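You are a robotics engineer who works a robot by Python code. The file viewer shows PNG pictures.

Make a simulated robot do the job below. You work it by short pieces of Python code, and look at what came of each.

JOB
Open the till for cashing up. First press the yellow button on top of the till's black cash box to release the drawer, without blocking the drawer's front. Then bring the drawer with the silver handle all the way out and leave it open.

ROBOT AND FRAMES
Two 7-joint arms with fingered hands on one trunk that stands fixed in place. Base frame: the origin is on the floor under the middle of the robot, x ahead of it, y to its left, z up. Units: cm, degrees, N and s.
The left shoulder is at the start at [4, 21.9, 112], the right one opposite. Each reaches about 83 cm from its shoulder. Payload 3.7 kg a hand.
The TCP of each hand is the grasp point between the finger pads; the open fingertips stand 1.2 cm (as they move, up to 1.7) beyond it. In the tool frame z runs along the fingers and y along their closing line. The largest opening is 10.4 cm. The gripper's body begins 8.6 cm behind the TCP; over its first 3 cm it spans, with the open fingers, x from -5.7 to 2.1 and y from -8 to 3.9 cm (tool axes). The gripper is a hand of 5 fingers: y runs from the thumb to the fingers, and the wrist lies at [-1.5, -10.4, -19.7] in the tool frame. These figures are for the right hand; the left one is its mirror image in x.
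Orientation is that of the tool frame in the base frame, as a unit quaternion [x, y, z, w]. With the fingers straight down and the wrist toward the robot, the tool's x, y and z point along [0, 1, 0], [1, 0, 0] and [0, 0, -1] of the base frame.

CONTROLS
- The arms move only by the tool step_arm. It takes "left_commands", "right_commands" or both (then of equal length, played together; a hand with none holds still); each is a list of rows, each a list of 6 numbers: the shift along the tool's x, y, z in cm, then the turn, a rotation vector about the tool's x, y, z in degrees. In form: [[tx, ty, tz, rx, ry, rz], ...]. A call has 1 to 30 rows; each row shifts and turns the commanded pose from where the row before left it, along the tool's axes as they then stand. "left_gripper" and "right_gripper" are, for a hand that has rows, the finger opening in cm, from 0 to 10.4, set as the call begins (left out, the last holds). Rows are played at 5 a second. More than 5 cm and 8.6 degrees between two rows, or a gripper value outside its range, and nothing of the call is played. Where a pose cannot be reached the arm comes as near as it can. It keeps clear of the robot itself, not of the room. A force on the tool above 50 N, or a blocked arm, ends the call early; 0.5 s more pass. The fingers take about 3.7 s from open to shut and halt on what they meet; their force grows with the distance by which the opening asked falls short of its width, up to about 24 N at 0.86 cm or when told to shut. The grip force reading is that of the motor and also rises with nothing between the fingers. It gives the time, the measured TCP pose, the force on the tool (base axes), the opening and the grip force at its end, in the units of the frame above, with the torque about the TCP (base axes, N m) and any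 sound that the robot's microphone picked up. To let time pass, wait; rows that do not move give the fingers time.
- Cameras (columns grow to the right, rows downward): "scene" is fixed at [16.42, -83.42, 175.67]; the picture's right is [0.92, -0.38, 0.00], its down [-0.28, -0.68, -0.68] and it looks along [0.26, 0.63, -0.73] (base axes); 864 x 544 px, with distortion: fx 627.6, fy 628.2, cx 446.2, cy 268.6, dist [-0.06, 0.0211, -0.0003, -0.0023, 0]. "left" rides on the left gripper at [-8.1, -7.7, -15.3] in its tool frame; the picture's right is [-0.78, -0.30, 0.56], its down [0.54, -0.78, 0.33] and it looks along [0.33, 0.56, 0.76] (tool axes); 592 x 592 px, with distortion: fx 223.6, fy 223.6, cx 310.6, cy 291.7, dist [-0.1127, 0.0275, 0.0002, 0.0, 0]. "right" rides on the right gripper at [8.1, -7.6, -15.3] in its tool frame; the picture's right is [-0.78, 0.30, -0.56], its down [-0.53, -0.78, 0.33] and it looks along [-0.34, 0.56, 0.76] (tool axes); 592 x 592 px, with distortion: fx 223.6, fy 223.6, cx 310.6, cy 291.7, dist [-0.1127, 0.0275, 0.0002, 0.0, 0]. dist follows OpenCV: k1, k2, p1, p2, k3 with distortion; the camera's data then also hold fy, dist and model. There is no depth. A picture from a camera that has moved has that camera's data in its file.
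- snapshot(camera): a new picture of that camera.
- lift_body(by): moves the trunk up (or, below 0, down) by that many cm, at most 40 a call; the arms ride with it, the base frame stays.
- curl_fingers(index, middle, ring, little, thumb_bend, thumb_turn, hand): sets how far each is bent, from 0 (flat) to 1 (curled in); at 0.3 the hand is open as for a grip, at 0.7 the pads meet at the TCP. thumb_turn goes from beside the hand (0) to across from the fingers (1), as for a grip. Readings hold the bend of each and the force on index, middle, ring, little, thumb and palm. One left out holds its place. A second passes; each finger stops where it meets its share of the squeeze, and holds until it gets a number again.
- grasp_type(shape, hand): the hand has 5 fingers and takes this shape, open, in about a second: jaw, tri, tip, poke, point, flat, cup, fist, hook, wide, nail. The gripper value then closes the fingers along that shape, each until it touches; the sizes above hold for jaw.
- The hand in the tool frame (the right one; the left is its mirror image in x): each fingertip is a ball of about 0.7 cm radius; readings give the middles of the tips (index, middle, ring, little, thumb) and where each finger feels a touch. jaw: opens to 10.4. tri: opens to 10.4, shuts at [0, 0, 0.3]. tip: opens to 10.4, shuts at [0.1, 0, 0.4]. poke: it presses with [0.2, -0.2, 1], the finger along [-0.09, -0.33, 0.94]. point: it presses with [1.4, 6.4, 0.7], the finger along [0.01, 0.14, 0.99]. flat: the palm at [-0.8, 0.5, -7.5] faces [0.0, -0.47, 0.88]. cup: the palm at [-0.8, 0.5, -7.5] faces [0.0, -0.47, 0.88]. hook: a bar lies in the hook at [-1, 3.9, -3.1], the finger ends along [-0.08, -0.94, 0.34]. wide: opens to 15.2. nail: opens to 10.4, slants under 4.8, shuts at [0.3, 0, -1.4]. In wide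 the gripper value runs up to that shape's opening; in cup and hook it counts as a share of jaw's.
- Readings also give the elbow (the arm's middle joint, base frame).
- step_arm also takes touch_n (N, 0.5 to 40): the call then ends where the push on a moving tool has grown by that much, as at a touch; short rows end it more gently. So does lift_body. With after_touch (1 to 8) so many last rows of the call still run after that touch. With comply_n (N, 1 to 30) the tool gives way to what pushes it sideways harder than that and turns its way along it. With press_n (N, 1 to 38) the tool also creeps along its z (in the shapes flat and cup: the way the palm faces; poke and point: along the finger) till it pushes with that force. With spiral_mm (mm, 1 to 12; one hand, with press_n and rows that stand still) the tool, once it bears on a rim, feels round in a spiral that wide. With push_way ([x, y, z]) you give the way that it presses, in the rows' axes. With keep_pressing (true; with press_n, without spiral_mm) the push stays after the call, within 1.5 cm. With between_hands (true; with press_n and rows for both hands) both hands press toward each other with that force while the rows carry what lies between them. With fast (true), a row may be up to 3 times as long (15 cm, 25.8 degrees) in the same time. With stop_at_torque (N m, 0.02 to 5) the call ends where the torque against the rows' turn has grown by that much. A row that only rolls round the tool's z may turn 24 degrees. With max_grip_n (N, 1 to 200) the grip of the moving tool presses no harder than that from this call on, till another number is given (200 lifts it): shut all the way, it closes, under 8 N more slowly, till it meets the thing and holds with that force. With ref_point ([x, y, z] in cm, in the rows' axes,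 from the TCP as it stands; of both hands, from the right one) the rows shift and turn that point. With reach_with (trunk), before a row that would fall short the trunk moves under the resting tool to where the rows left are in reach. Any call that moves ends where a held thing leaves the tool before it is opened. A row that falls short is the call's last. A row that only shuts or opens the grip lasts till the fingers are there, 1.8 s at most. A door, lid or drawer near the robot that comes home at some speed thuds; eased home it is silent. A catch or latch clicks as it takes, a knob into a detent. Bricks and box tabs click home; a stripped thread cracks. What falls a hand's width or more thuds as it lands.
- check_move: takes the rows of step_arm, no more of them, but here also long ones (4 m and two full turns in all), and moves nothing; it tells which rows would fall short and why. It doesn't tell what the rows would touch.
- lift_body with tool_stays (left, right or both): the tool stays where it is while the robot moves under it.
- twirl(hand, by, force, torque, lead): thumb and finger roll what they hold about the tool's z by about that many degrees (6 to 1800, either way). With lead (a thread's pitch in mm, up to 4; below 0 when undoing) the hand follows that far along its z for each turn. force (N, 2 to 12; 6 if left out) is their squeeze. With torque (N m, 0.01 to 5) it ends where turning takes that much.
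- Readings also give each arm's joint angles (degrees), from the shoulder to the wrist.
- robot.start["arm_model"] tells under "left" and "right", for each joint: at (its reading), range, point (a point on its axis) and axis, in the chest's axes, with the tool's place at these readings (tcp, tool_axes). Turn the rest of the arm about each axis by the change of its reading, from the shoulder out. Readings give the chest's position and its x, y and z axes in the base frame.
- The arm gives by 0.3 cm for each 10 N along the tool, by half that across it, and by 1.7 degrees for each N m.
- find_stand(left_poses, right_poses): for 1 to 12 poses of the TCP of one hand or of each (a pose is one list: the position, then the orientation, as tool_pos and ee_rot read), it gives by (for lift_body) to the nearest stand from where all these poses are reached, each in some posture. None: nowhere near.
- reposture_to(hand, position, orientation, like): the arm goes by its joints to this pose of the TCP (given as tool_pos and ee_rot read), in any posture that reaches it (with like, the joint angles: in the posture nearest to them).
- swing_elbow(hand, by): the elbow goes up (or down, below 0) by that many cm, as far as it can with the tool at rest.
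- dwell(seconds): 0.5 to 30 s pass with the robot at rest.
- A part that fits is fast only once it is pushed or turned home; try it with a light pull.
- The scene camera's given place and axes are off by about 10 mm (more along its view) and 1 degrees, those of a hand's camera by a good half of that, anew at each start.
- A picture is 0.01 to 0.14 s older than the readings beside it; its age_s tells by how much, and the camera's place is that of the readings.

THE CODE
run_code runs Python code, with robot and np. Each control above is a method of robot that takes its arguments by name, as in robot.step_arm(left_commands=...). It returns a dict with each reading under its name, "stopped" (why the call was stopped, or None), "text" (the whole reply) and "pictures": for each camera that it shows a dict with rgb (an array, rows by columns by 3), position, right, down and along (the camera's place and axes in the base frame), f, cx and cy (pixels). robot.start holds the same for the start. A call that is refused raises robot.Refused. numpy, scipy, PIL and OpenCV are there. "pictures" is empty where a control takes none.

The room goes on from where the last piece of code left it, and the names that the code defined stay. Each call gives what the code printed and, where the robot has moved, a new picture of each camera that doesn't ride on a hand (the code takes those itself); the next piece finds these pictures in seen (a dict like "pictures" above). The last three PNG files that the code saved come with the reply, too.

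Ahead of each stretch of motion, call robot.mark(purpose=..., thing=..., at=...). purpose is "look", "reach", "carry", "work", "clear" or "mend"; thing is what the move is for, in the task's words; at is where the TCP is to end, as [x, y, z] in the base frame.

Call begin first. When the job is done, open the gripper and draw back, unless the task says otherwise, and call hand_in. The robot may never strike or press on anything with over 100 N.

Request:
begin()

```text
The code runs in /workdir/runs/start0.
t: 0.0
left_tool_pos: [28.87, -5.11, 131.6]
left_ee_rot: [0.707, 0.707, 0.0, 0.0]
left_wrist_force: [0.3, 0.2, 0.7]
left_torque: [-0.01, 0.0, -0.01]
left_finger_gap: 10.35
left_grasp_force: 0.1
left_shape: jaw
left_bend: [0.3, 0.3, 0.3, 0.3, 0.3, 0.97]
left_finger forces: [0.0, 0.1, 0.0, 0.0, 0.0, 0.1]
left_fingertips: [[-0.54, 5.79, 0.27], [1.03, 5.83, 0.4], [2.83, 5.98, -0.02], [4.25, 5.69, -1.87], [-0.02, -5.92, 0.22]]
left_joint angles: [154.5, 7.3, -82.9, 81.0, -64.0, 103.7, -101.3]
left_elbow: [17.43, 24.02, 140.77]
right_tool_pos: [27.21, -32.74, 125.89]
right_ee_rot: [0.707, 0.707, 0.0, 0.0]
right_wrist_force: [0.1, -0.3, 0.3]
right_torque: [0.01, 0.01, 0.01]
right_finger_gap: 10.37
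right_grasp_force: 0.1
right_shape: jaw
right_bend: [0.3, 0.3, 0.3, 0.3, 0.3, 0.97]
right_finger forces: [0.0, 0.0, 0.1, 0.0, 0.0, 0.0]
right_fingertips: [[0.62, 5.88, 0.3], [-1.11, 5.89, 0.38], [-2.82, 5.8, 0.0], [-4.28, 5.73, -1.87], [0.03, -5.94, 0.15]]
right_joint angles: [27.8, 123.7, 25.8, 110.6, -54.0, 90.5, -148.7]
right_elbow: [-2.71, -48.06, 129.09]
trunk travel left (down, up): [-35.7, 11.4]
chest position: [-0.03, -0.18, 111.9]
chest axes: [[1.0, -0.0004, 0.0003], [0.0004, 1.0, 0.0018], [-0.0003, -0.0018, 1.0]]
at 0 s; pictures: scene
```

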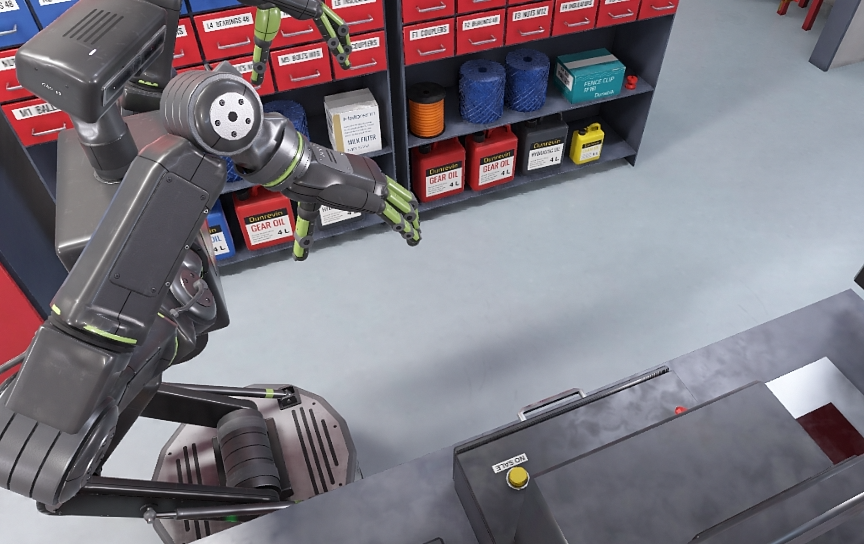

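```python
from PIL import Image
import cv2, json
print(robot.start.keys())
P={}
for c in ['scene','left','right']:
    r=robot.snapshot(camera=c)
    p=r['pictures'][c]; P[c]=p
    print(c,{k:v for k,v in p.items() if k!='rgb'})
    im=Image.fromarray(p['rgb']); im=im.resize((im.width*2,im.height*2),Image.LANCZOS); im.save(c+'.png')
print(robot.start['arm_model'])
```

```text
dict_keys(['stopped', 'text', 't', 'left_tool_pos', 'left_ee_rot', 'left_wrist_force', 'left_torque', 'left_finger_gap', 'left_grasp_force', 'left_shape', 'left_bend', 'left_finger forces', 'left_fingertips', 'left_joint angles', 'left_elbow', 'right_tool_pos', 'right_ee_rot', 'right_wrist_force', 'right_torque', 'right_finger_gap', 'right_grasp_force', 'right_shape', 'right_bend', 'right_finger forces', 'right_fingertips', 'right_joint angles', 'right_elbow', 'trunk travel left (down, up)', 'chest position', 'chest axes', 'pictures', 'arm_model'])
scene {'position': array([ 16.42, -83.42, 175.67]), 'right': array([ 0.9246, -0.3811,  0.    ]), 'down': array([-0.2782, -0.6751, -0.6833]), 'along': array([ 0.2604,  0.6317, -0.7302]), 'f': 627.6, 'cx': 446.2, 'cy': 268.6, 'fy': 628.2, 'dist': array([-0.06  ,  0.0211, -0.0003, -0.0023,  0.    ]), 'model': 'radial', 'age_s': 0.069}
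left {'position': array([ 21.3 , -13.28, 146.67]), 'right': array([-0.2977, -0.7751, -0.5573]), 'down': array([-0.7761,  0.5364, -0.3315]), 'along': array([ 0.5559,  0.3339, -0.7612]), 'f': 223.6, 'cx': 310.6, 'cy': 291.7, 'fy': 223.6, 'dist': array([-0.1127,  0.0275,  0.0002,  0.    ,  0.    ]), 'model': 'radial', 'age_s': 0.044}
right {'position': array([ 19.59, -24.71, 141.13]), 'right': array([ 0.2941, -0.7771,  0.5564]), 'down': array([-0.7774, -0.5332, -0.3337]), 'along': array([ 0.556 , -0.3344, -0.7609]), 'f': 223.6, 'cx': 310.6, 'cy': 291.7, 'fy': 223.6, 'dist': array([-0.1127,  0.0275,  0.0002,  0.    ,  0.    ]), 'model': 'radial', 'age_s': 0.053}
{'left': {'at': [154.49, 7.27, -82.88, 81.0, -63.97, 103.68, -101.33], 'range': [[-66.0, 170.0], [-23.0, 147.0], [-147.0, 147.0], [2.0, 144.0], [-164.0, 164.0], [-115.0, 115.0], [-172.0, 172.0]], 'point': [[4.03, 15.26, 0.03], [4.03, 22.11, 0.02], [8.1, 23.33, 8.53], [17.48, 24.21, 28.74], [18.44, 15.85, 33.33], [18.63, -3.1, 39.43], [21.94, -3.11, 35.04]], 'axis': [[0.0, -1.0, 0.0018], [-0.9024, 0.0008, 0.431], [-0.4275, -0.1282, -0.8949], [0.9022, -0.1237, -0.4133], [-0.0099, 0.9518, -0.3065], [0.7834, 0.1979, 0.5892], [-0.6015, 0.0025, 0.7989]], 'slides': [False, False, False, False, False, False, False], 'tcp': [29.07, -4.66, 19.7], 'tool_axes': [[0.0003, 1.0, -0.0029], [1.0, -0.0003, -0.0004], [-0.0004, -0.0029, -1.0]]}, 'right': {'at': [27.82, 123.7, 25.82, 110.6, -54.02, 90.47, -148.74], 'range': [[-66.0, 170.0], [-23.0, 147.0], [-147.0, 147.0], [2.0, 144.0], [-164.0, 164.0], [-115.0, 115.0], [-172.0, 172.0]], 'point': [[4.03, -14.86, 0.08], [4.03, -21.71, 0.1], [1.57, -29.62, 4.78], [-2.92, -47.59, 17.19], [3.39, -44.1, 23.5], [16.89, -33.75, 33.84], [20.2, -33.76, 29.45]], 'axis': [[0.0, -1.0, 0.0018], [-0.8846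, -0.0008, -0.4664], [-0.2588, -0.8311, 0.4923], [-0.7346, 0.5003, 0.4584], [0.6782, 0.5199, 0.5194], [-0.4142, 0.8542, -0.3142], [0.6015, -0.0022, -0.7989]], 'slides': [False, False, False, False, False, False, False], 'tcp': [27.33, -32.3, 14.11], 'tool_axes': [[0.0004, 1.0, -0.0025], [1.0, -0.0004, -0.0004], [-0.0004, -0.0025, -1.0]]}}
at 0 s; pictures: scene.png, left.png, right.png
```

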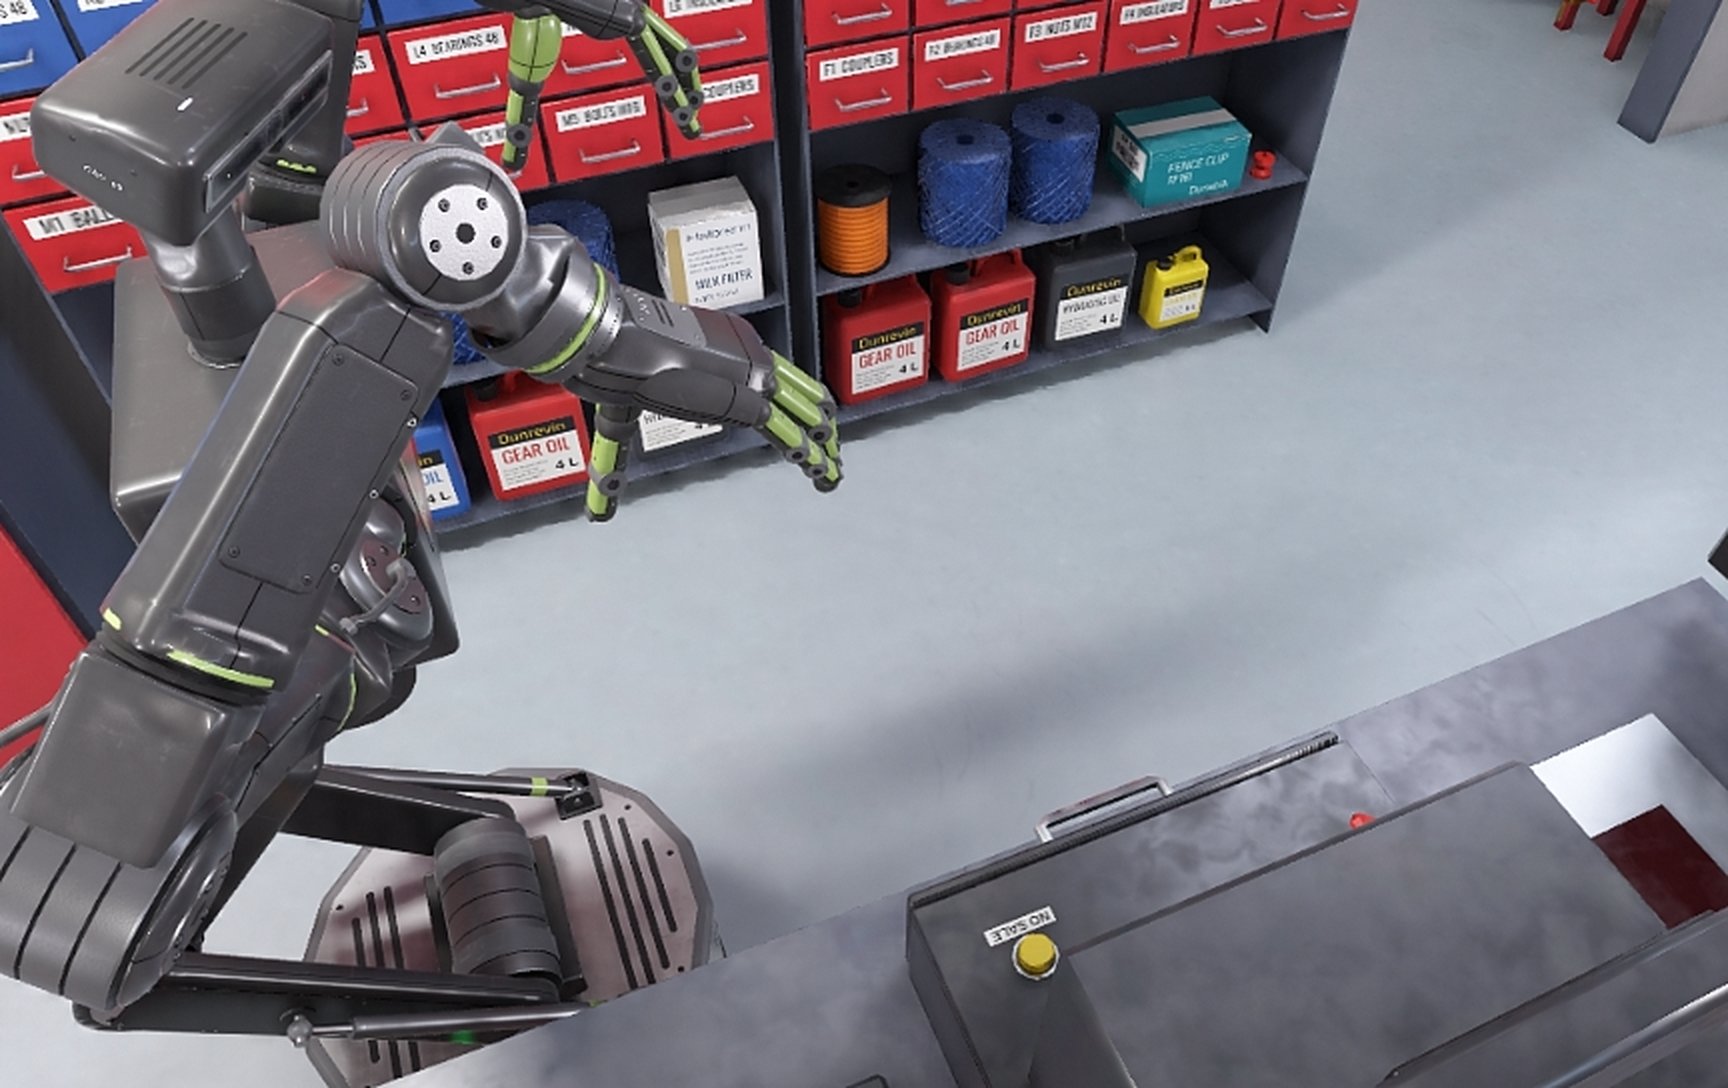

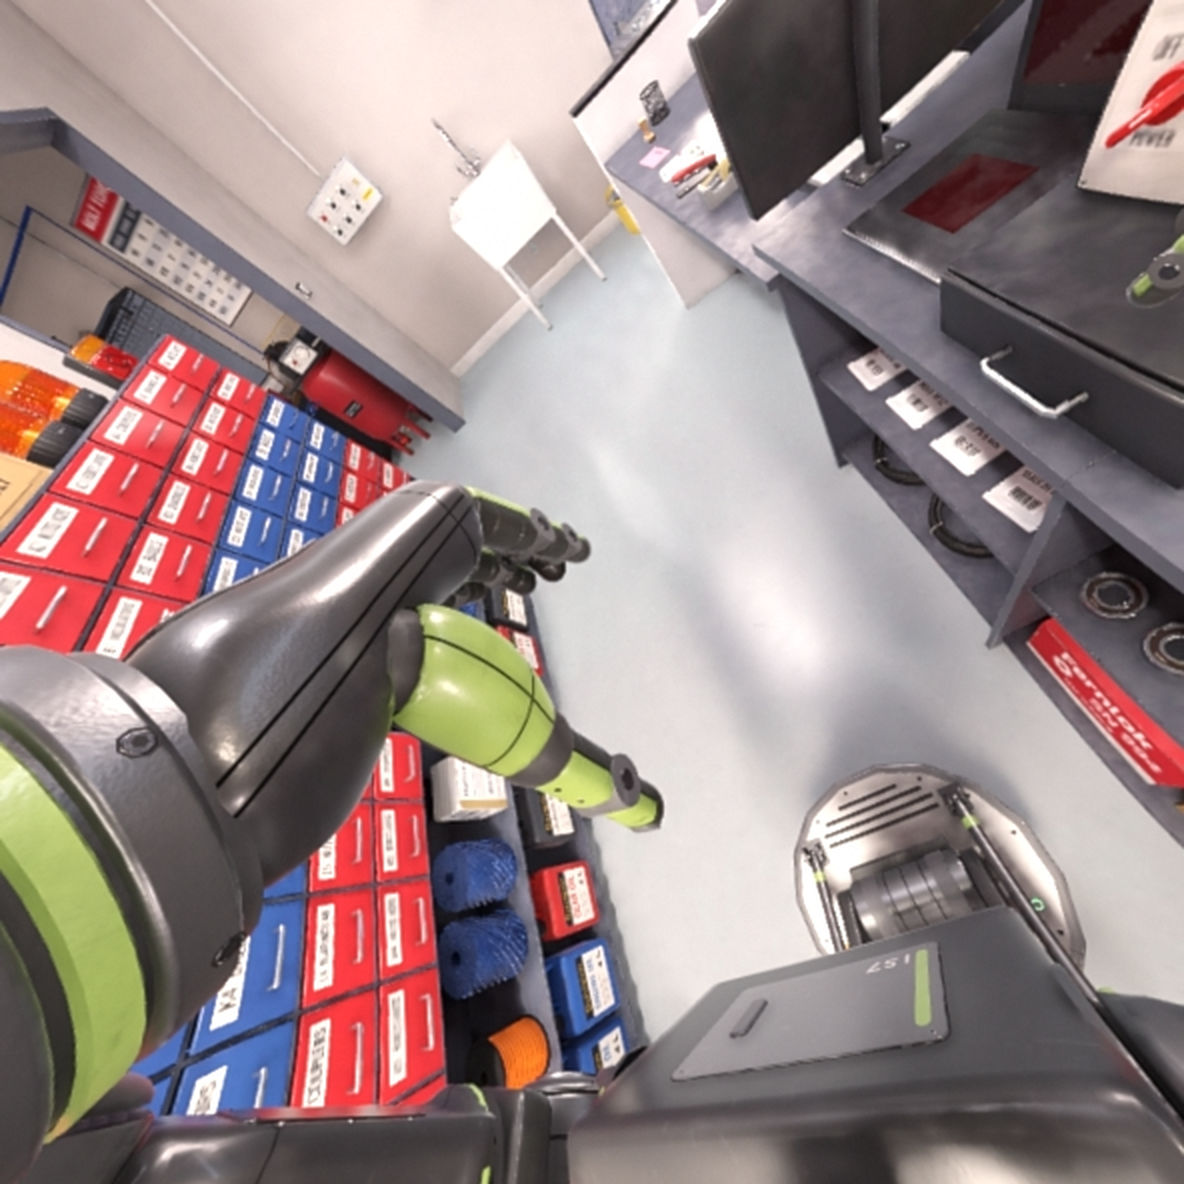

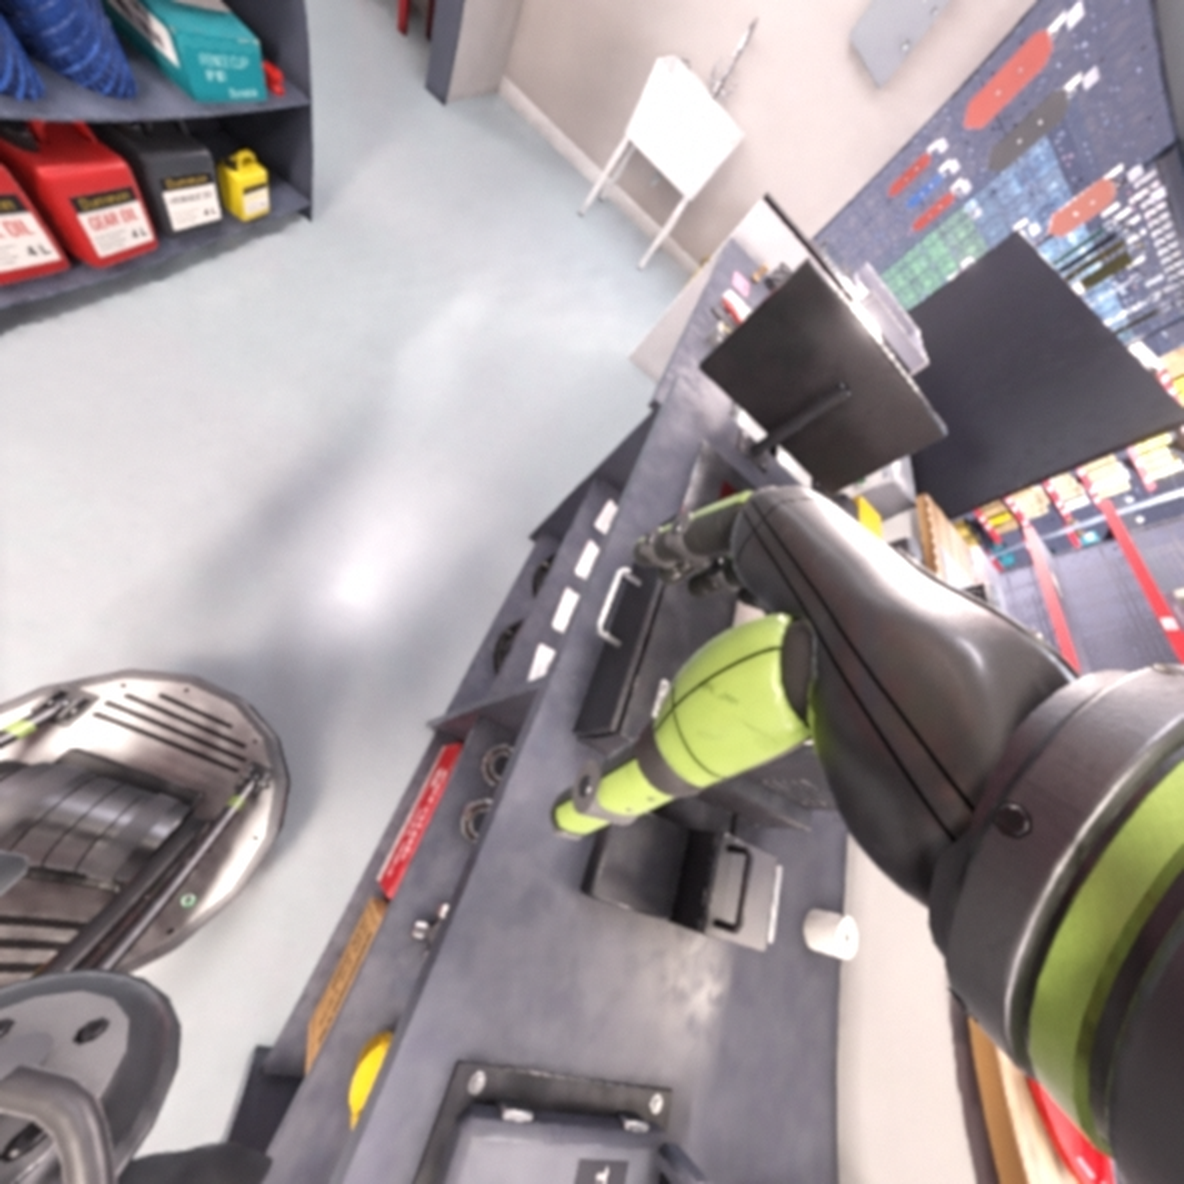

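```python
def crop(p,x0,y0,x1,y1,s,name,grid=10,gamma=1.0):
    a=p['rgb'][y0:y1,x0:x1]
    a=(255*(a/255.)**gamma).astype(np.uint8)
    a=cv2.resize(a,None,fx=s,fy=s,interpolation=cv2.INTER_CUBIC)
    for x in range((x0//grid+1)*grid,x1,grid):
        X=int((x-x0+.5)*s); cv2.line(a,(X,0),(X,8),(255,255,0),1)
        if x%(2*grid)==0: cv2.putText(a,str(x),(X-12,20),0,.4,(255,255,0),1)
    for y in range((y0//grid+1)*grid,y1,grid):
        Y=int((y-y0+.5)*s); cv2.line(a,(0,Y),(8,Y),(255,255,0),1)
        if y%(2*grid)==0: cv2.putText(a,str(y),(10,Y+4),0,.4,(255,255,0),1)
    Image.fromarray(a).save(name)
def ray(p,u,v):
    K=np.array([[p['f'],0,p['cx']],[0,p['fy'],p['cy']],[0,0,1]])
    xy=cv2.undistortPointsIter(np.array([[[u,v]]],float),K,np.array(p['dist']),None,None,(3,100,1e-9))[0,0]
    d=xy[0]*np.array(p['right'])+xy[1]*np.array(p['down'])+np.array(p['along'])
    return np.array(p['position']),d/np.linalg.norm(d)
def tri(*obs):
    A=np.zeros((3,3));b=np.zeros(3);rs=[ray(*o) for o in obs]
    for o,d in rs:
        M=np.eye(3)-np.outer(d,d);A+=M;b+=M@o
    X=np.linalg.solve(A,b)
    return X.round(2),[round(float(np.linalg.norm(np.cross(X-o,d))),2) for o,d in rs]
def onp(p,u,v,val,ax=2):
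    o,d=ray(p,u,v);return (o+d*(val-o[ax])/d[ax]).round(2)
def proj(p,X):
    K=np.array([[p['f'],0,p['cx']],[0,p['fy'],p['cy']],[0,0,1]])
    Rm=np.array([p['right'],p['down'],p['along']]);c=(np.atleast_2d(X)-p['position'])@Rm.T
    return cv2.projectPoints(c.astype(float),np.zeros(3),np.zeros(3),K,np.array(p['dist']))[0][:,0]
crop(P['scene'],430,340,730,544,5,'a.png')
crop(P['left'],430,0,592,270,5,'b.png',gamma=.7)
crop(P['right'],260,240,440,490,5,'c.png',gamma=.7)
```

```text
at 0 s; pictures: a.png, b.png, c.png
```

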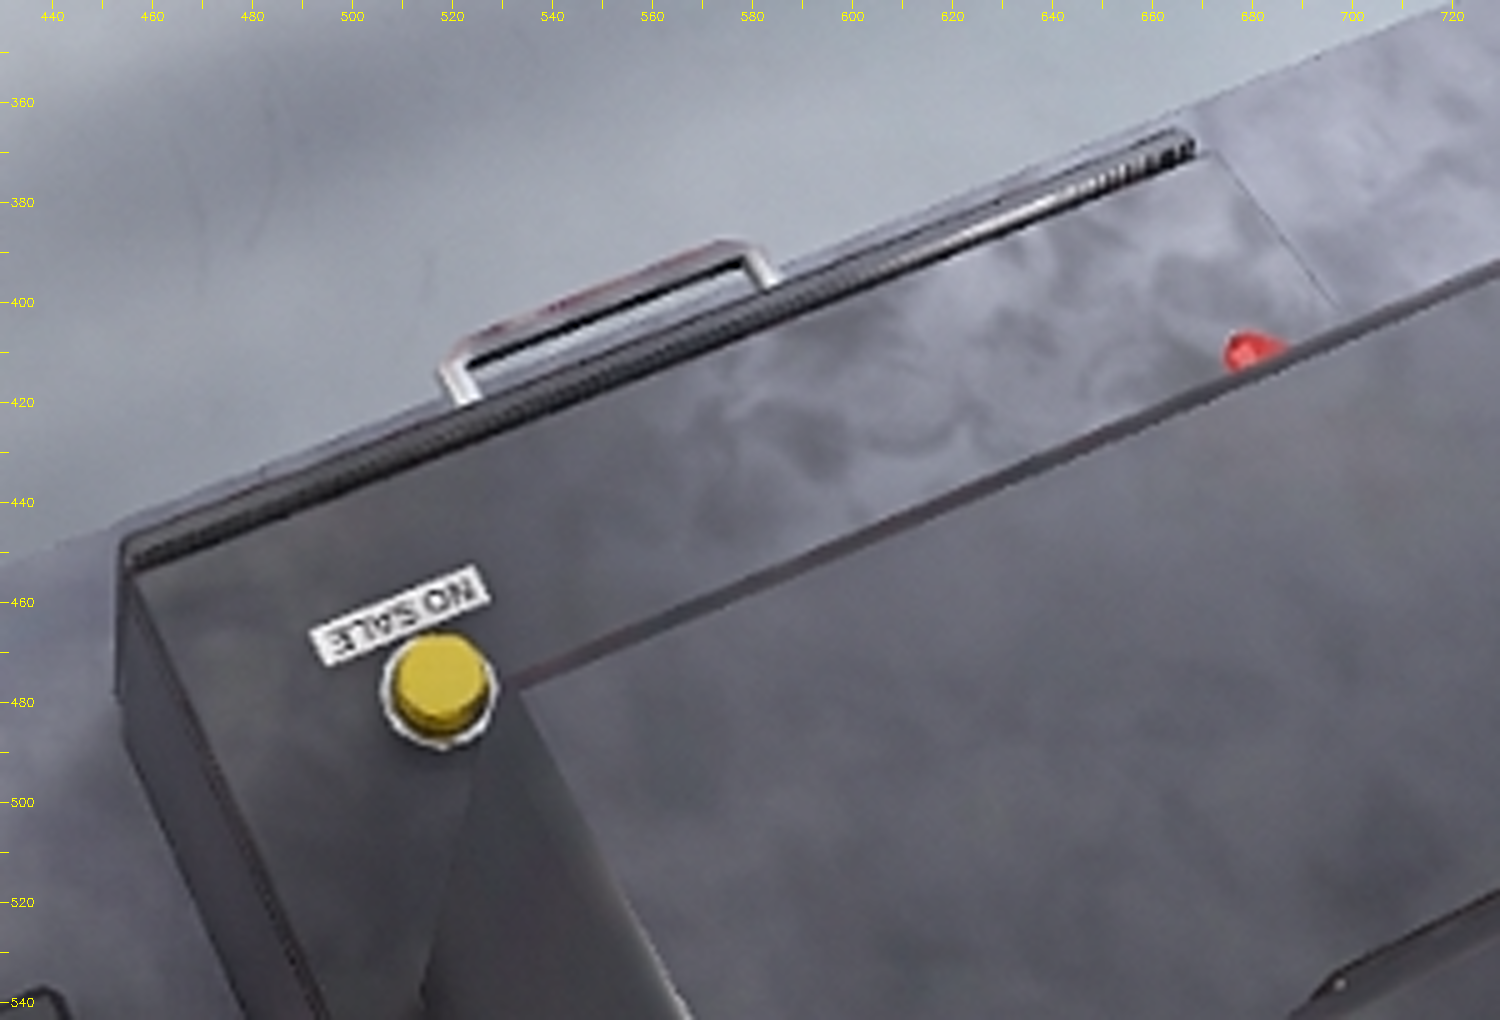

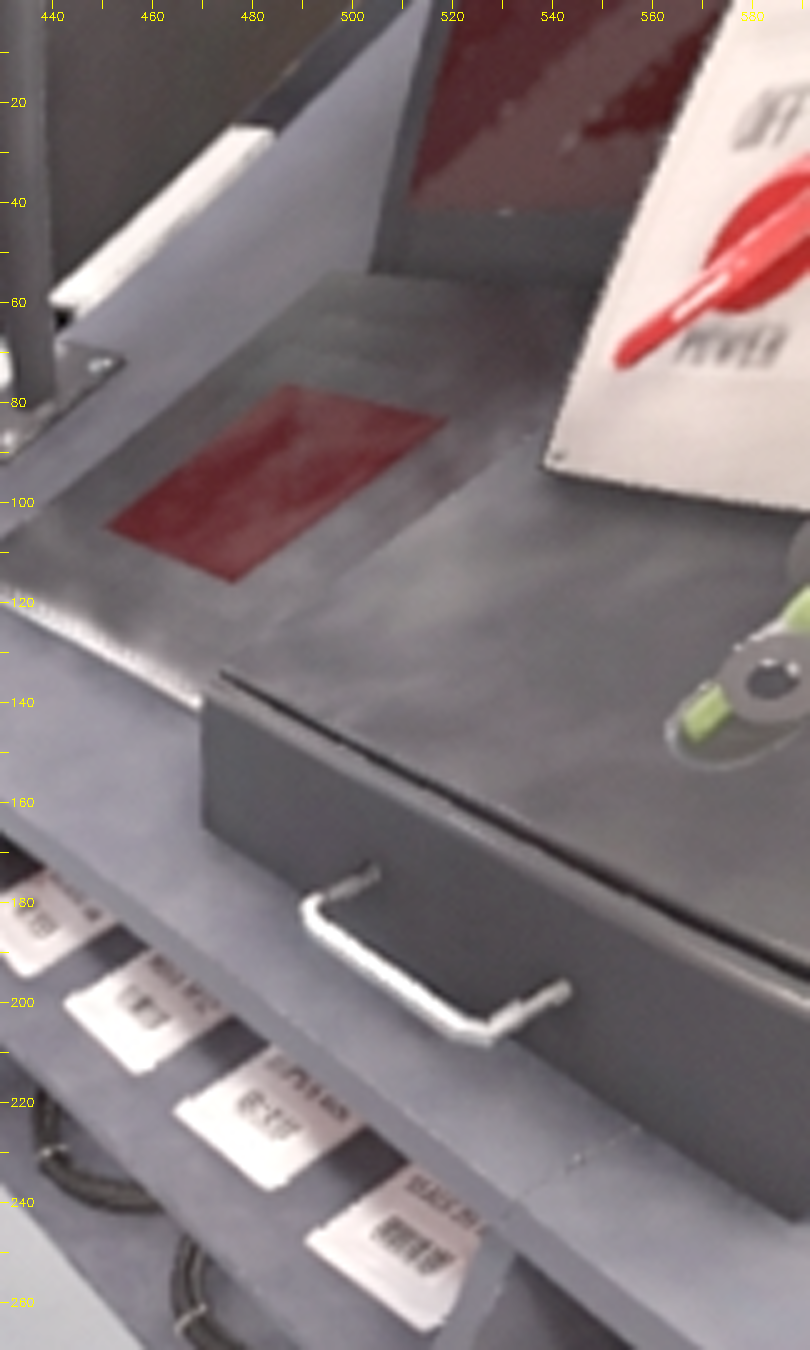

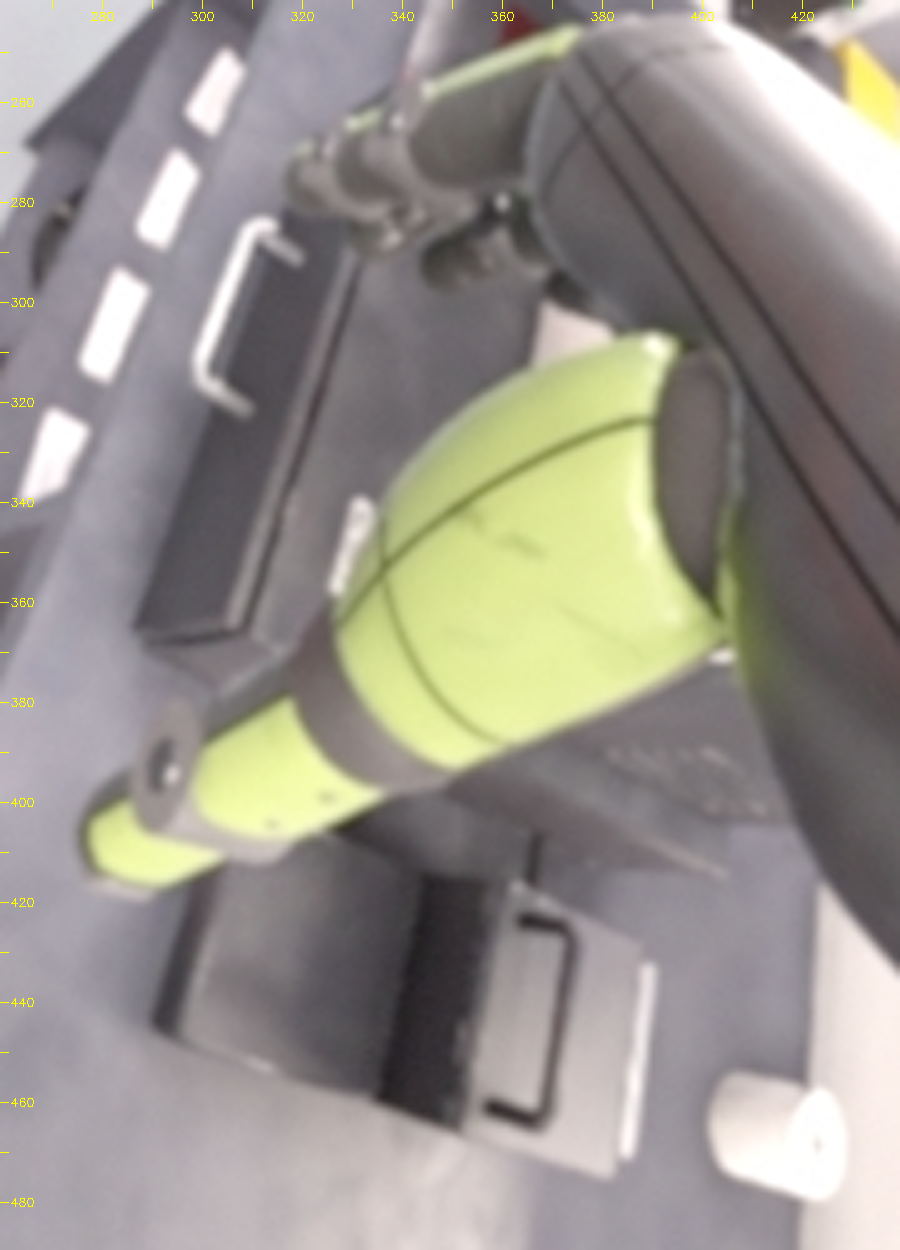

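```python
S,L,Rr=P['scene'],P['left'],P['right']
print('handle near',tri((S,520.5,412),(L,525.5,206),(Rr,300,315)))
print('handle far',tri((S,577.5,389.5),(L,491,181),(Rr,310.5,284.5)))
print('post near',tri((L,542.5,197),(Rr,309,321.5)))
print('post far',tri((L,504.5,174),(Rr,319,291)))
print('front top far',tri((S,665,365),(L,470,135)))
print('front top near',tri((S,453.5,447),(Rr,305,364)))
print('front bot near',tri((S,452.5,478),(Rr,287,365),(L,588,243.5)))
print('box top near',tri((S,456,455),(Rr,309.5,367)))
print('label',tri((S,491,465.5),(Rr,325.5,357)),tri((S,524.5,452.5),(Rr,330.5,338.5)))
print('red lever tip',tri((S,678,410),(L,554,71.5)))
for z in (96,98,100,102,104): print(z,onp(S,517.5,474.5,z),onp(S,517,477.5,z), onp(L,538,92.5,z))
# hand check
from scipy.spatial.transform import Rotation as Ro
st=robot.start
for h in ['left','right']:
    Rm=Ro.from_quat(st[h+'_ee_rot']); T=Rm.apply(st[h+'_fingertips'])+st[h+'_tool_pos']
    print(h,T.round(2),proj(S,T).round(1),proj(P[h],T).round(1))
crop(S,240,0,440,280,4,'a.png')
crop(S,600,280,864,544,4,'b.png',gamma=.8)
```

```text
handle near (array([ 44.94, -44.12,  95.27]), [0.68, 0.47, 0.38])
handle far (array([ 54.62, -43.96,  95.49]), [0.83, 0.59, 0.24])
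post near (array([ 45.56, -47.81,  94.29]), [0.07, 0.07])
post far (array([ 55.32, -47.42,  94.75]), [0.01, 0.01])
front top far (array([ 66.29, -47.57,  99.91]), [0.56, 0.56])
front top near (array([ 32.77, -47.61,  99.71]), [0.58, 0.58])
front bot near (array([ 33.36, -47.63,  90.44]), [1.23, 0.75, 0.64])
box top near (array([ 32.61, -48.83,  99.79]), [0.58, 0.58])
label (array([ 36.24, -51.93,  99.96]), [0.66, 0.66]) (array([ 41.02, -51.92,  99.89]), [0.6, 0.6])
red lever tip (array([ 59.16, -57.24, 107.06]), [0.59, 0.59])
96 [ 39.31 -53.01  96.  ] [ 39.06 -53.36  96.  ] [ 68.53 -65.26  96.  ]
98 [ 38.73 -53.77  98.  ] [ 38.49 -54.11  98.  ] [ 66.67 -63.21  98.  ]
100 [ 38.16 -54.53 100.  ] [ 37.92 -54.87 100.  ] [ 64.8  -61.16 100.  ]
102 [ 37.58 -55.3  102.  ] [ 37.35 -55.62 102.  ] [ 62.94 -59.11 102.  ]
104 [ 37.01 -56.06 104.  ] [ 36.78 -56.38 104.  ] [ 61.07 -57.06 104.  ]
left [[ 34.66  -5.65 131.33]
 [ 34.7   -4.08 131.2 ]
 [ 34.85  -2.28 131.62]
 [ 34.56  -0.86 133.47]
 [ 22.95  -5.13 131.38]] [[353.7  71.1]
 [350.8  66.6]
 [347.9  57.8]
 [341.7  41.6]
 [268.5  86.4]] [[296.7 279.4]
 [285.6 288.3]
 [269.6 295.4]
 [246.7 299.4]
 [334.9 407.4]]
right [[ 33.09 -32.12 125.59]
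 [ 33.1  -33.85 125.51]
 [ 33.01 -35.56 125.89]
 [ 32.94 -37.02 127.76]
 [ 21.27 -32.71 125.74]] [[410.8 225.3]
 [416.1 235.3]
 [420.5 242.8]
 [424.2 239.4]
 [312.8 255.4]] [[321.7 277.8]
 [334.3 287.6]
 [348.9 296. ]
 [372.4 298.3]
 [284.4 406.3]]
at 0 s; pictures: a.png, b.png
```

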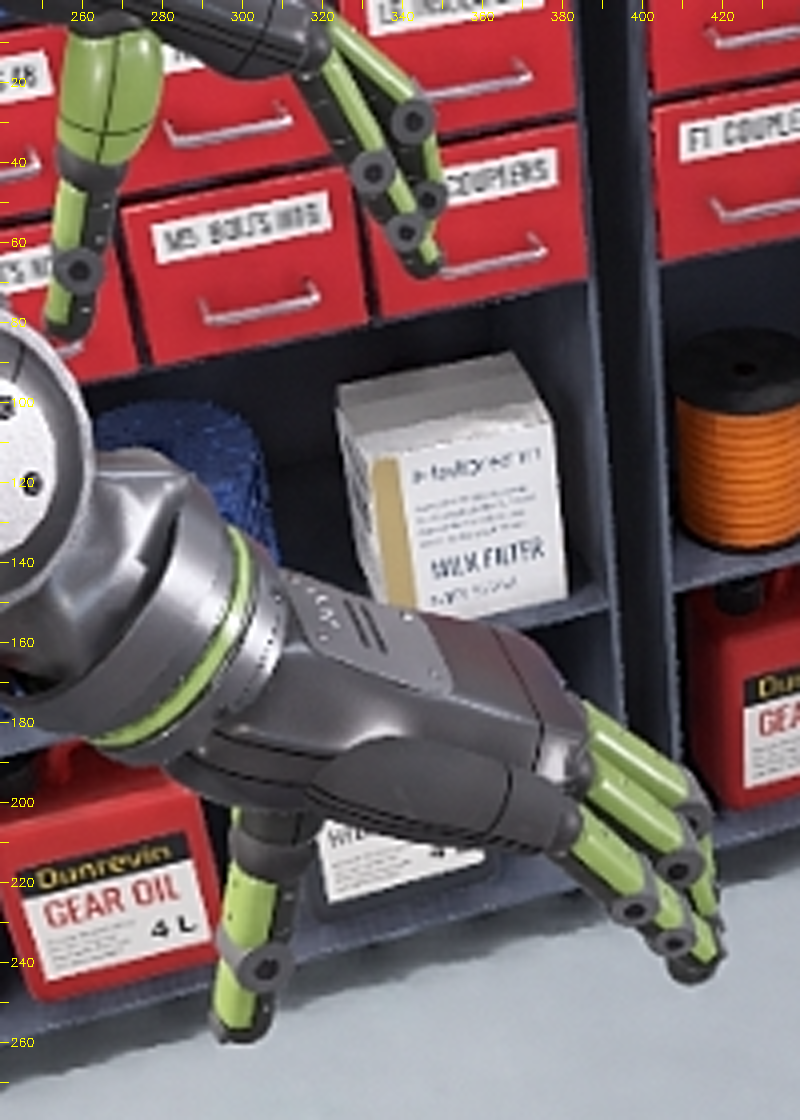

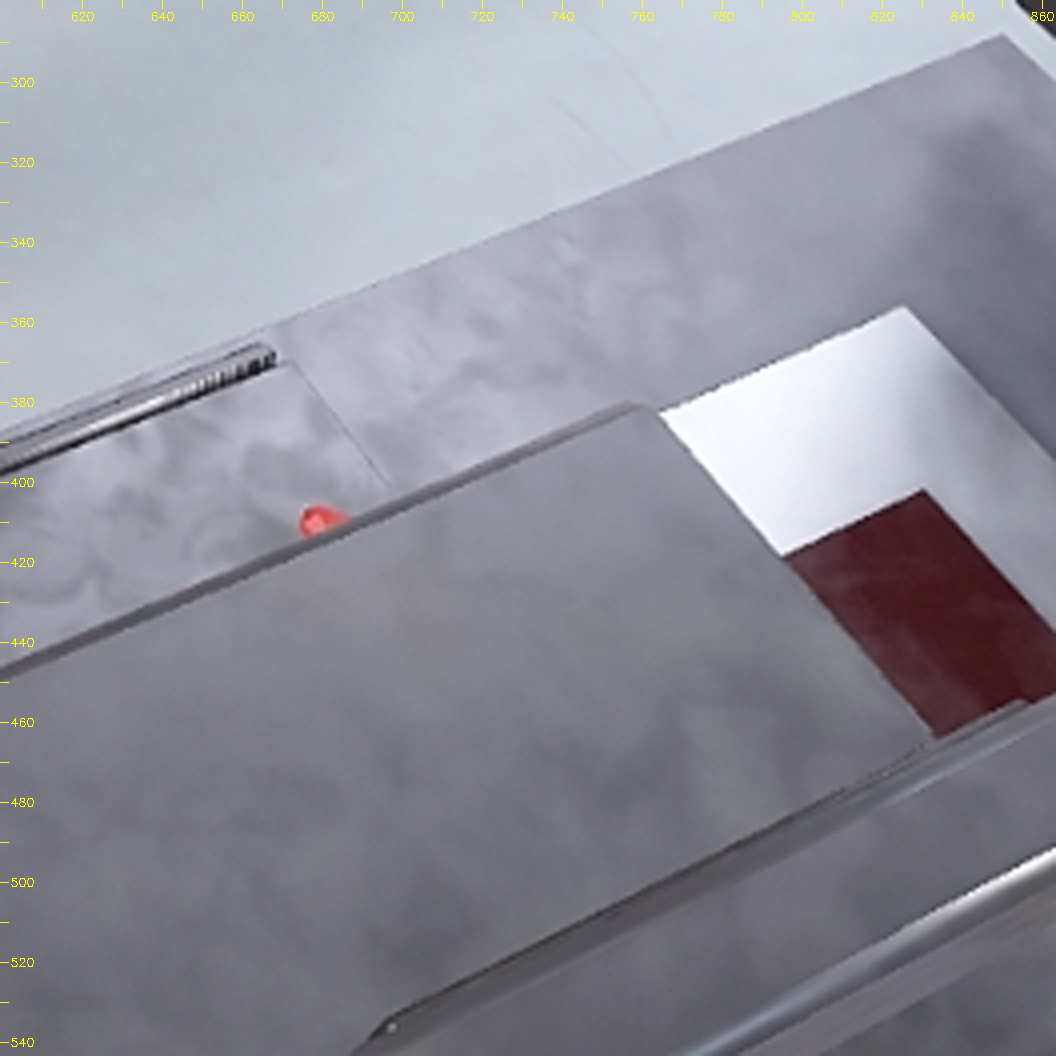

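```python
def patches(items,name,r=16,s=8,cols=5,gamma=.8):
    tiles=[]
    for lab,p,u,v in items:
        M=np.array([[s,0,-(u-r)*s],[0,s,-(v-r)*s]],float)
        a=cv2.warpAffine((255*(p['rgb']/255.)**gamma).astype(np.uint8),M,(2*r*s,2*r*s),flags=cv2.INTER_CUBIC)
        c=r*s
        for d in (1,-1):
            cv2.line(a,(c+d*8,c),(c+d*24,c),(255,0,255),1);cv2.line(a,(c,c+d*8),(c,c+d*24),(255,0,255),1)
        cv2.putText(a,f'{lab} {u:.1f},{v:.1f}',(3,14),0,.5,(0,255,255),1)
        a[0,:]=0;a[:,0]=0
        tiles.append(a)
    while len(tiles)%cols: tiles.append(tiles[0]*0)
    Image.fromarray(np.vstack([np.hstack(tiles[i:i+cols]) for i in range(0,len(tiles),cols)])).save(name)
items=[('S shelf',S,634,165.5),('R shelf',Rr,156,110),('S wall',S,826,70.5),('L wall',L,228.5,216),('R wall',Rr,222.5,51.5),
('L leg1',L,274.5,164),('R leg1',Rr,290.5,106.5),('L leg2',L,302,140),('R leg2',Rr,320.5,133.5),('S cnt',S,850,288),
('L cnt',L,377,124),('L green',L,518.5,452),('R green',Rr,94,450),('S scan',S,825.5,356),('L scan',L,421.5,115.5),
('L thumb',L,322,403),('L idx',L,288,274),('R thumb',Rr,286.5,408),('R idx',Rr,323,276),('L Ridx',L,571,145),
('S ring',S,269.5,393),('L ring',L,484,411),('R ring',Rr,118,400.5),('L desk',L,344,153),('R desk',Rr,315,178)]
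patches(items,'a.png')
```

```text
at 0 s; pictures: a.png
```

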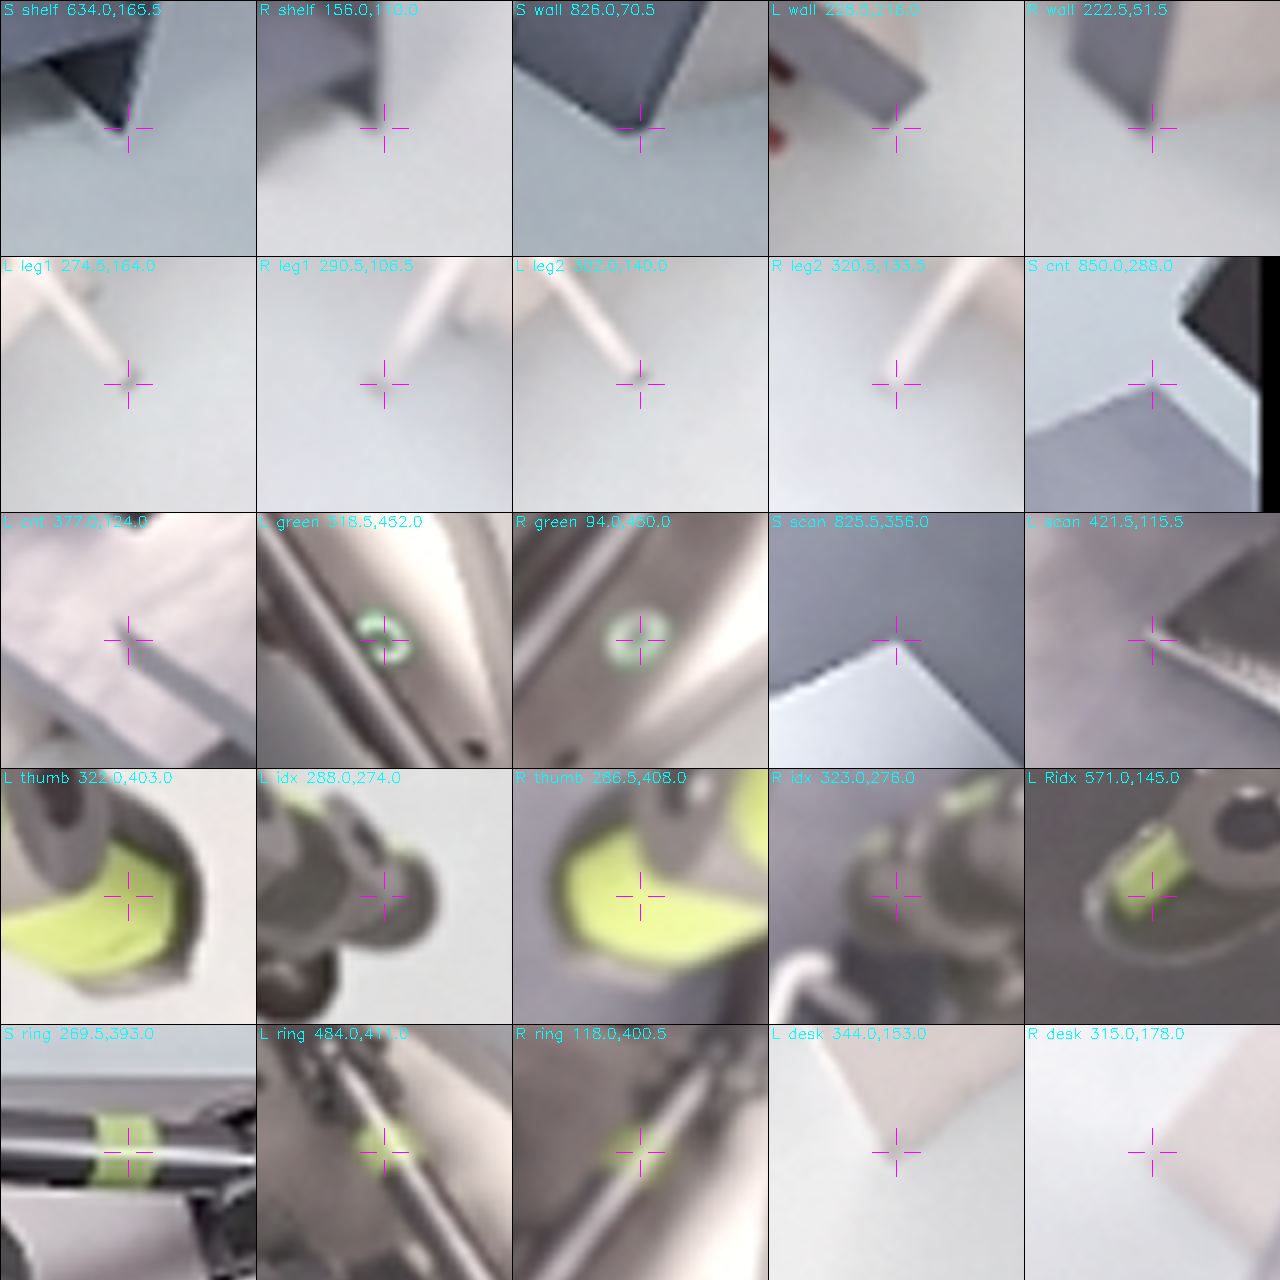

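```python
from scipy.optimize import least_squares
for c in P: P[c]['cam']=c
def corr(p,d):
    Rm=np.array([p['right'],p['down'],p['along']]).T
    q=dict(p); q['position']=np.array(p['position'])+Rm@d[:3]
    R2=Rm@Ro.from_rotvec(np.radians(d[3:])).as_matrix()
    q['right'],q['down'],q['along']=R2.T
    return q
def tips(st,h): return Ro.from_quat(st[h+'_ee_rot']).apply(st[h+'_fingertips'])+st[h+'_tool_pos']
TL,TR=tips(st,'left'),tips(st,'right')
known=[(TL[0],S,345,64.5),(TL[4],S,257,79.5),(TR[4],S,299.5,253),(TR[2],S,412.5,238.7),
(TL[4],L,321,404.5),(TL[0],L,288,274.3),(TR[4],Rr,286,408),(TR[0],Rr,323,276.3),(TR[0],L,569.5,146.5)]
pts={'hn':[(S,520.5,412),(L,525.5,206),(Rr,300,315)],'hf':[(S,577.5,389.5),(L,491,181),(Rr,310.5,284.5)],
'pn':[(L,542.5,197),(Rr,309,321.5)],'pf':[(L,504.5,174),(Rr,319,291)],
'ftf':[(S,665,365),(L,470,135)],'ftn':[(S,453.5,447),(Rr,305,364)],'fbn':[(S,452.5,478),(Rr,287,365),(L,588,243.5)],
'btn':[(S,456,455),(Rr,309.5,367)],'l1':[(S,491,465.5),(Rr,325.5,357)],'l2':[(S,524.5,452.5),(Rr,330.5,338.5)],
'red':[(S,678,410),(L,554,71.5)],'shelf':[(S,633.5,166.3),(Rr,155.3,110)],'wall':[(S,826,71.8),(L,227.5,216.2),(Rr,222.3,52.3)],
'leg1':[(L,274.5,164),(Rr,290.5,106.5)],'leg2':[(L,302,139.3),(Rr,320,133.5)],'cnt':[(S,850,288),(L,375.5,122)],
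'green':[(L,518.3,451.8),(Rr,93.7,449.8),(S,231.3,518.5)],'scan':[(S,825.5,356),(L,421.3,114.5)],'ring':[(L,484,411),(Rr,118,400.5)],'desk':[(L,344,153),(Rr,315,178)]}
floor=['shelf','wall','leg1','leg2','desk']
CI={'scene':0,'left':1,'right':2}
def BA(known,pts,extra=None):
    names=list(pts)
    x0=np.concatenate([np.zeros(18)]+[tri(*pts[n])[0] for n in names])
    def res(x):
        D=x[:18].reshape(3,6);X=dict(zip(names,x[18:].reshape(-1,3)))
        r=[D[0]/[.7,.7,1,.7,.7,.7],D[1]/.45,D[2]/.45]
        for Xk,p,u,v in known:
            q=corr(p,D[CI[p['cam']]]);sg=np.hypot(.7,.12*p['f']/np.linalg.norm(Xk-q['position']))
            r.append((proj(q,Xk)[0]-[u,v])/sg)
        for n in names:
            for p,u,v in pts[n]: r.append((proj(corr(p,D[CI[p['cam']]]),X[n])[0]-[u,v])/.8)
            if n in floor: r.append([X[n][2]/1.])
        if extra: r.append(extra(X))
        return np.concatenate(r)
    s=least_squares(res,x0,loss='soft_l1')
    return s.x[:18].reshape(3,6),dict(zip(names,s.x[18:].reshape(-1,3))),s.fun
D,X,f=BA(known,pts)
np.set_printoptions(suppress=True,precision=2,linewidth=160)
print(D);print(f)
for n in X: print(n,X[n])
C=lambda p:corr(p,D[CI[p['cam']]])
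zt=X['btn'][2]
print(onp(C(S),517.5,474.5,zt+1),onp(C(S),517,477.5,zt+.2),onp(C(L),538,92.5,zt))
yb=onp(C(L),538,92.5,zt)[1]
print(onp(C(S),530,476,yb,1),onp(C(S),757,379.5,yb,1))
```

```text
[[ 0.27  0.08  1.94 -0.11  0.5  -0.15]
 [ 0.91  0.18 -0.44 -0.01  0.04 -0.25]
 [ 0.03 -0.11 -0.   -0.41 -0.11  0.56]]
[ 0.39  0.12  1.94 -0.16  0.71 -0.21  2.03  0.39 -0.98 -0.03  0.09 -0.57  0.08 -0.24 -0.01 -0.92 -0.24  1.24 -0.48 -0.3  -0.15 -0.21  1.07 -0.3  -0.43  0.99
  0.01 -1.41 -0.21  2.46 -0.27 -1.19 -0.97  0.61  0.51 -0.51 -0.86  0.45 -1.59 -0.56  0.84  0.11  0.23 -0.36 -0.22  1.11  1.79  1.07  0.02  0.08  0.08 -0.06
  0.08  0.36  0.4  -0.23  0.2  -0.24  0.41  0.39 -0.31  0.18  0.2  -0.62  0.63 -0.34  0.06  2.12 -0.02  0.34 -0.33  0.19  0.21 -0.67  0.07 -0.05 -0.05  0.15
  0.05 -0.04 -0.04  0.1   0.41 -0.46  0.72  0.76  0.05 -0.32 -0.08  0.52 -0.01  0.02  0.2   5.86 -5.6  -1.1  -0.85 -0.07  0.22  0.12  0.09 -0.2  -0.01 -0.18
  0.11  0.15  0.14  0.02 -0.2   0.45 -1.56 -0.72  1.42 -0.08 -2.74 -0.61  0.65  0.16 -0.26  0.46 -1.49 -0.87 -0.15 -0.48 -0.17  0.41 -0.55  0.48  0.72  0.42
  0.05]
hn [ 44.98 -44.52  95.37]
hf [ 54.48 -44.48  95.6 ]
pn [ 43.03 -45.81  98.38]
pf [ 52.5  -45.92  98.05]
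ftf [ 65.97 -48.09 100.25]
ftn [ 33.27 -47.68  99.36]
fbn [ 33.3  -47.92  90.67]
btn [ 33.11 -48.88  99.48]
l1 [ 36.63 -51.99  99.71]
l2 [ 41.37 -52.02  99.65]
red [ 58.74 -57.55 107.53]
shelf [184.16  93.49  -0.01]
wall [337.4  125.58  -0.07]
leg1 [352.58  31.67  -0.01]
leg2 [350.93 -19.08   0.02]
cnt [114.42 -43.08  90.45]
green [ -4.48 -17.7   40.07]
scan [ 97.25 -53.17  91.71]
ring [  8.93 -15.38  33.66]
desk [255.72 -44.6    0.05]
[ 38.94 -54.66 100.48] [ 38.94 -54.69  99.68] [ 64.79 -62.4   99.48]
[ 34.3  -62.4  119.55] [ 61.07 -62.4  119.64]
at 0 s; pictures: none, as the robot has not moved
```

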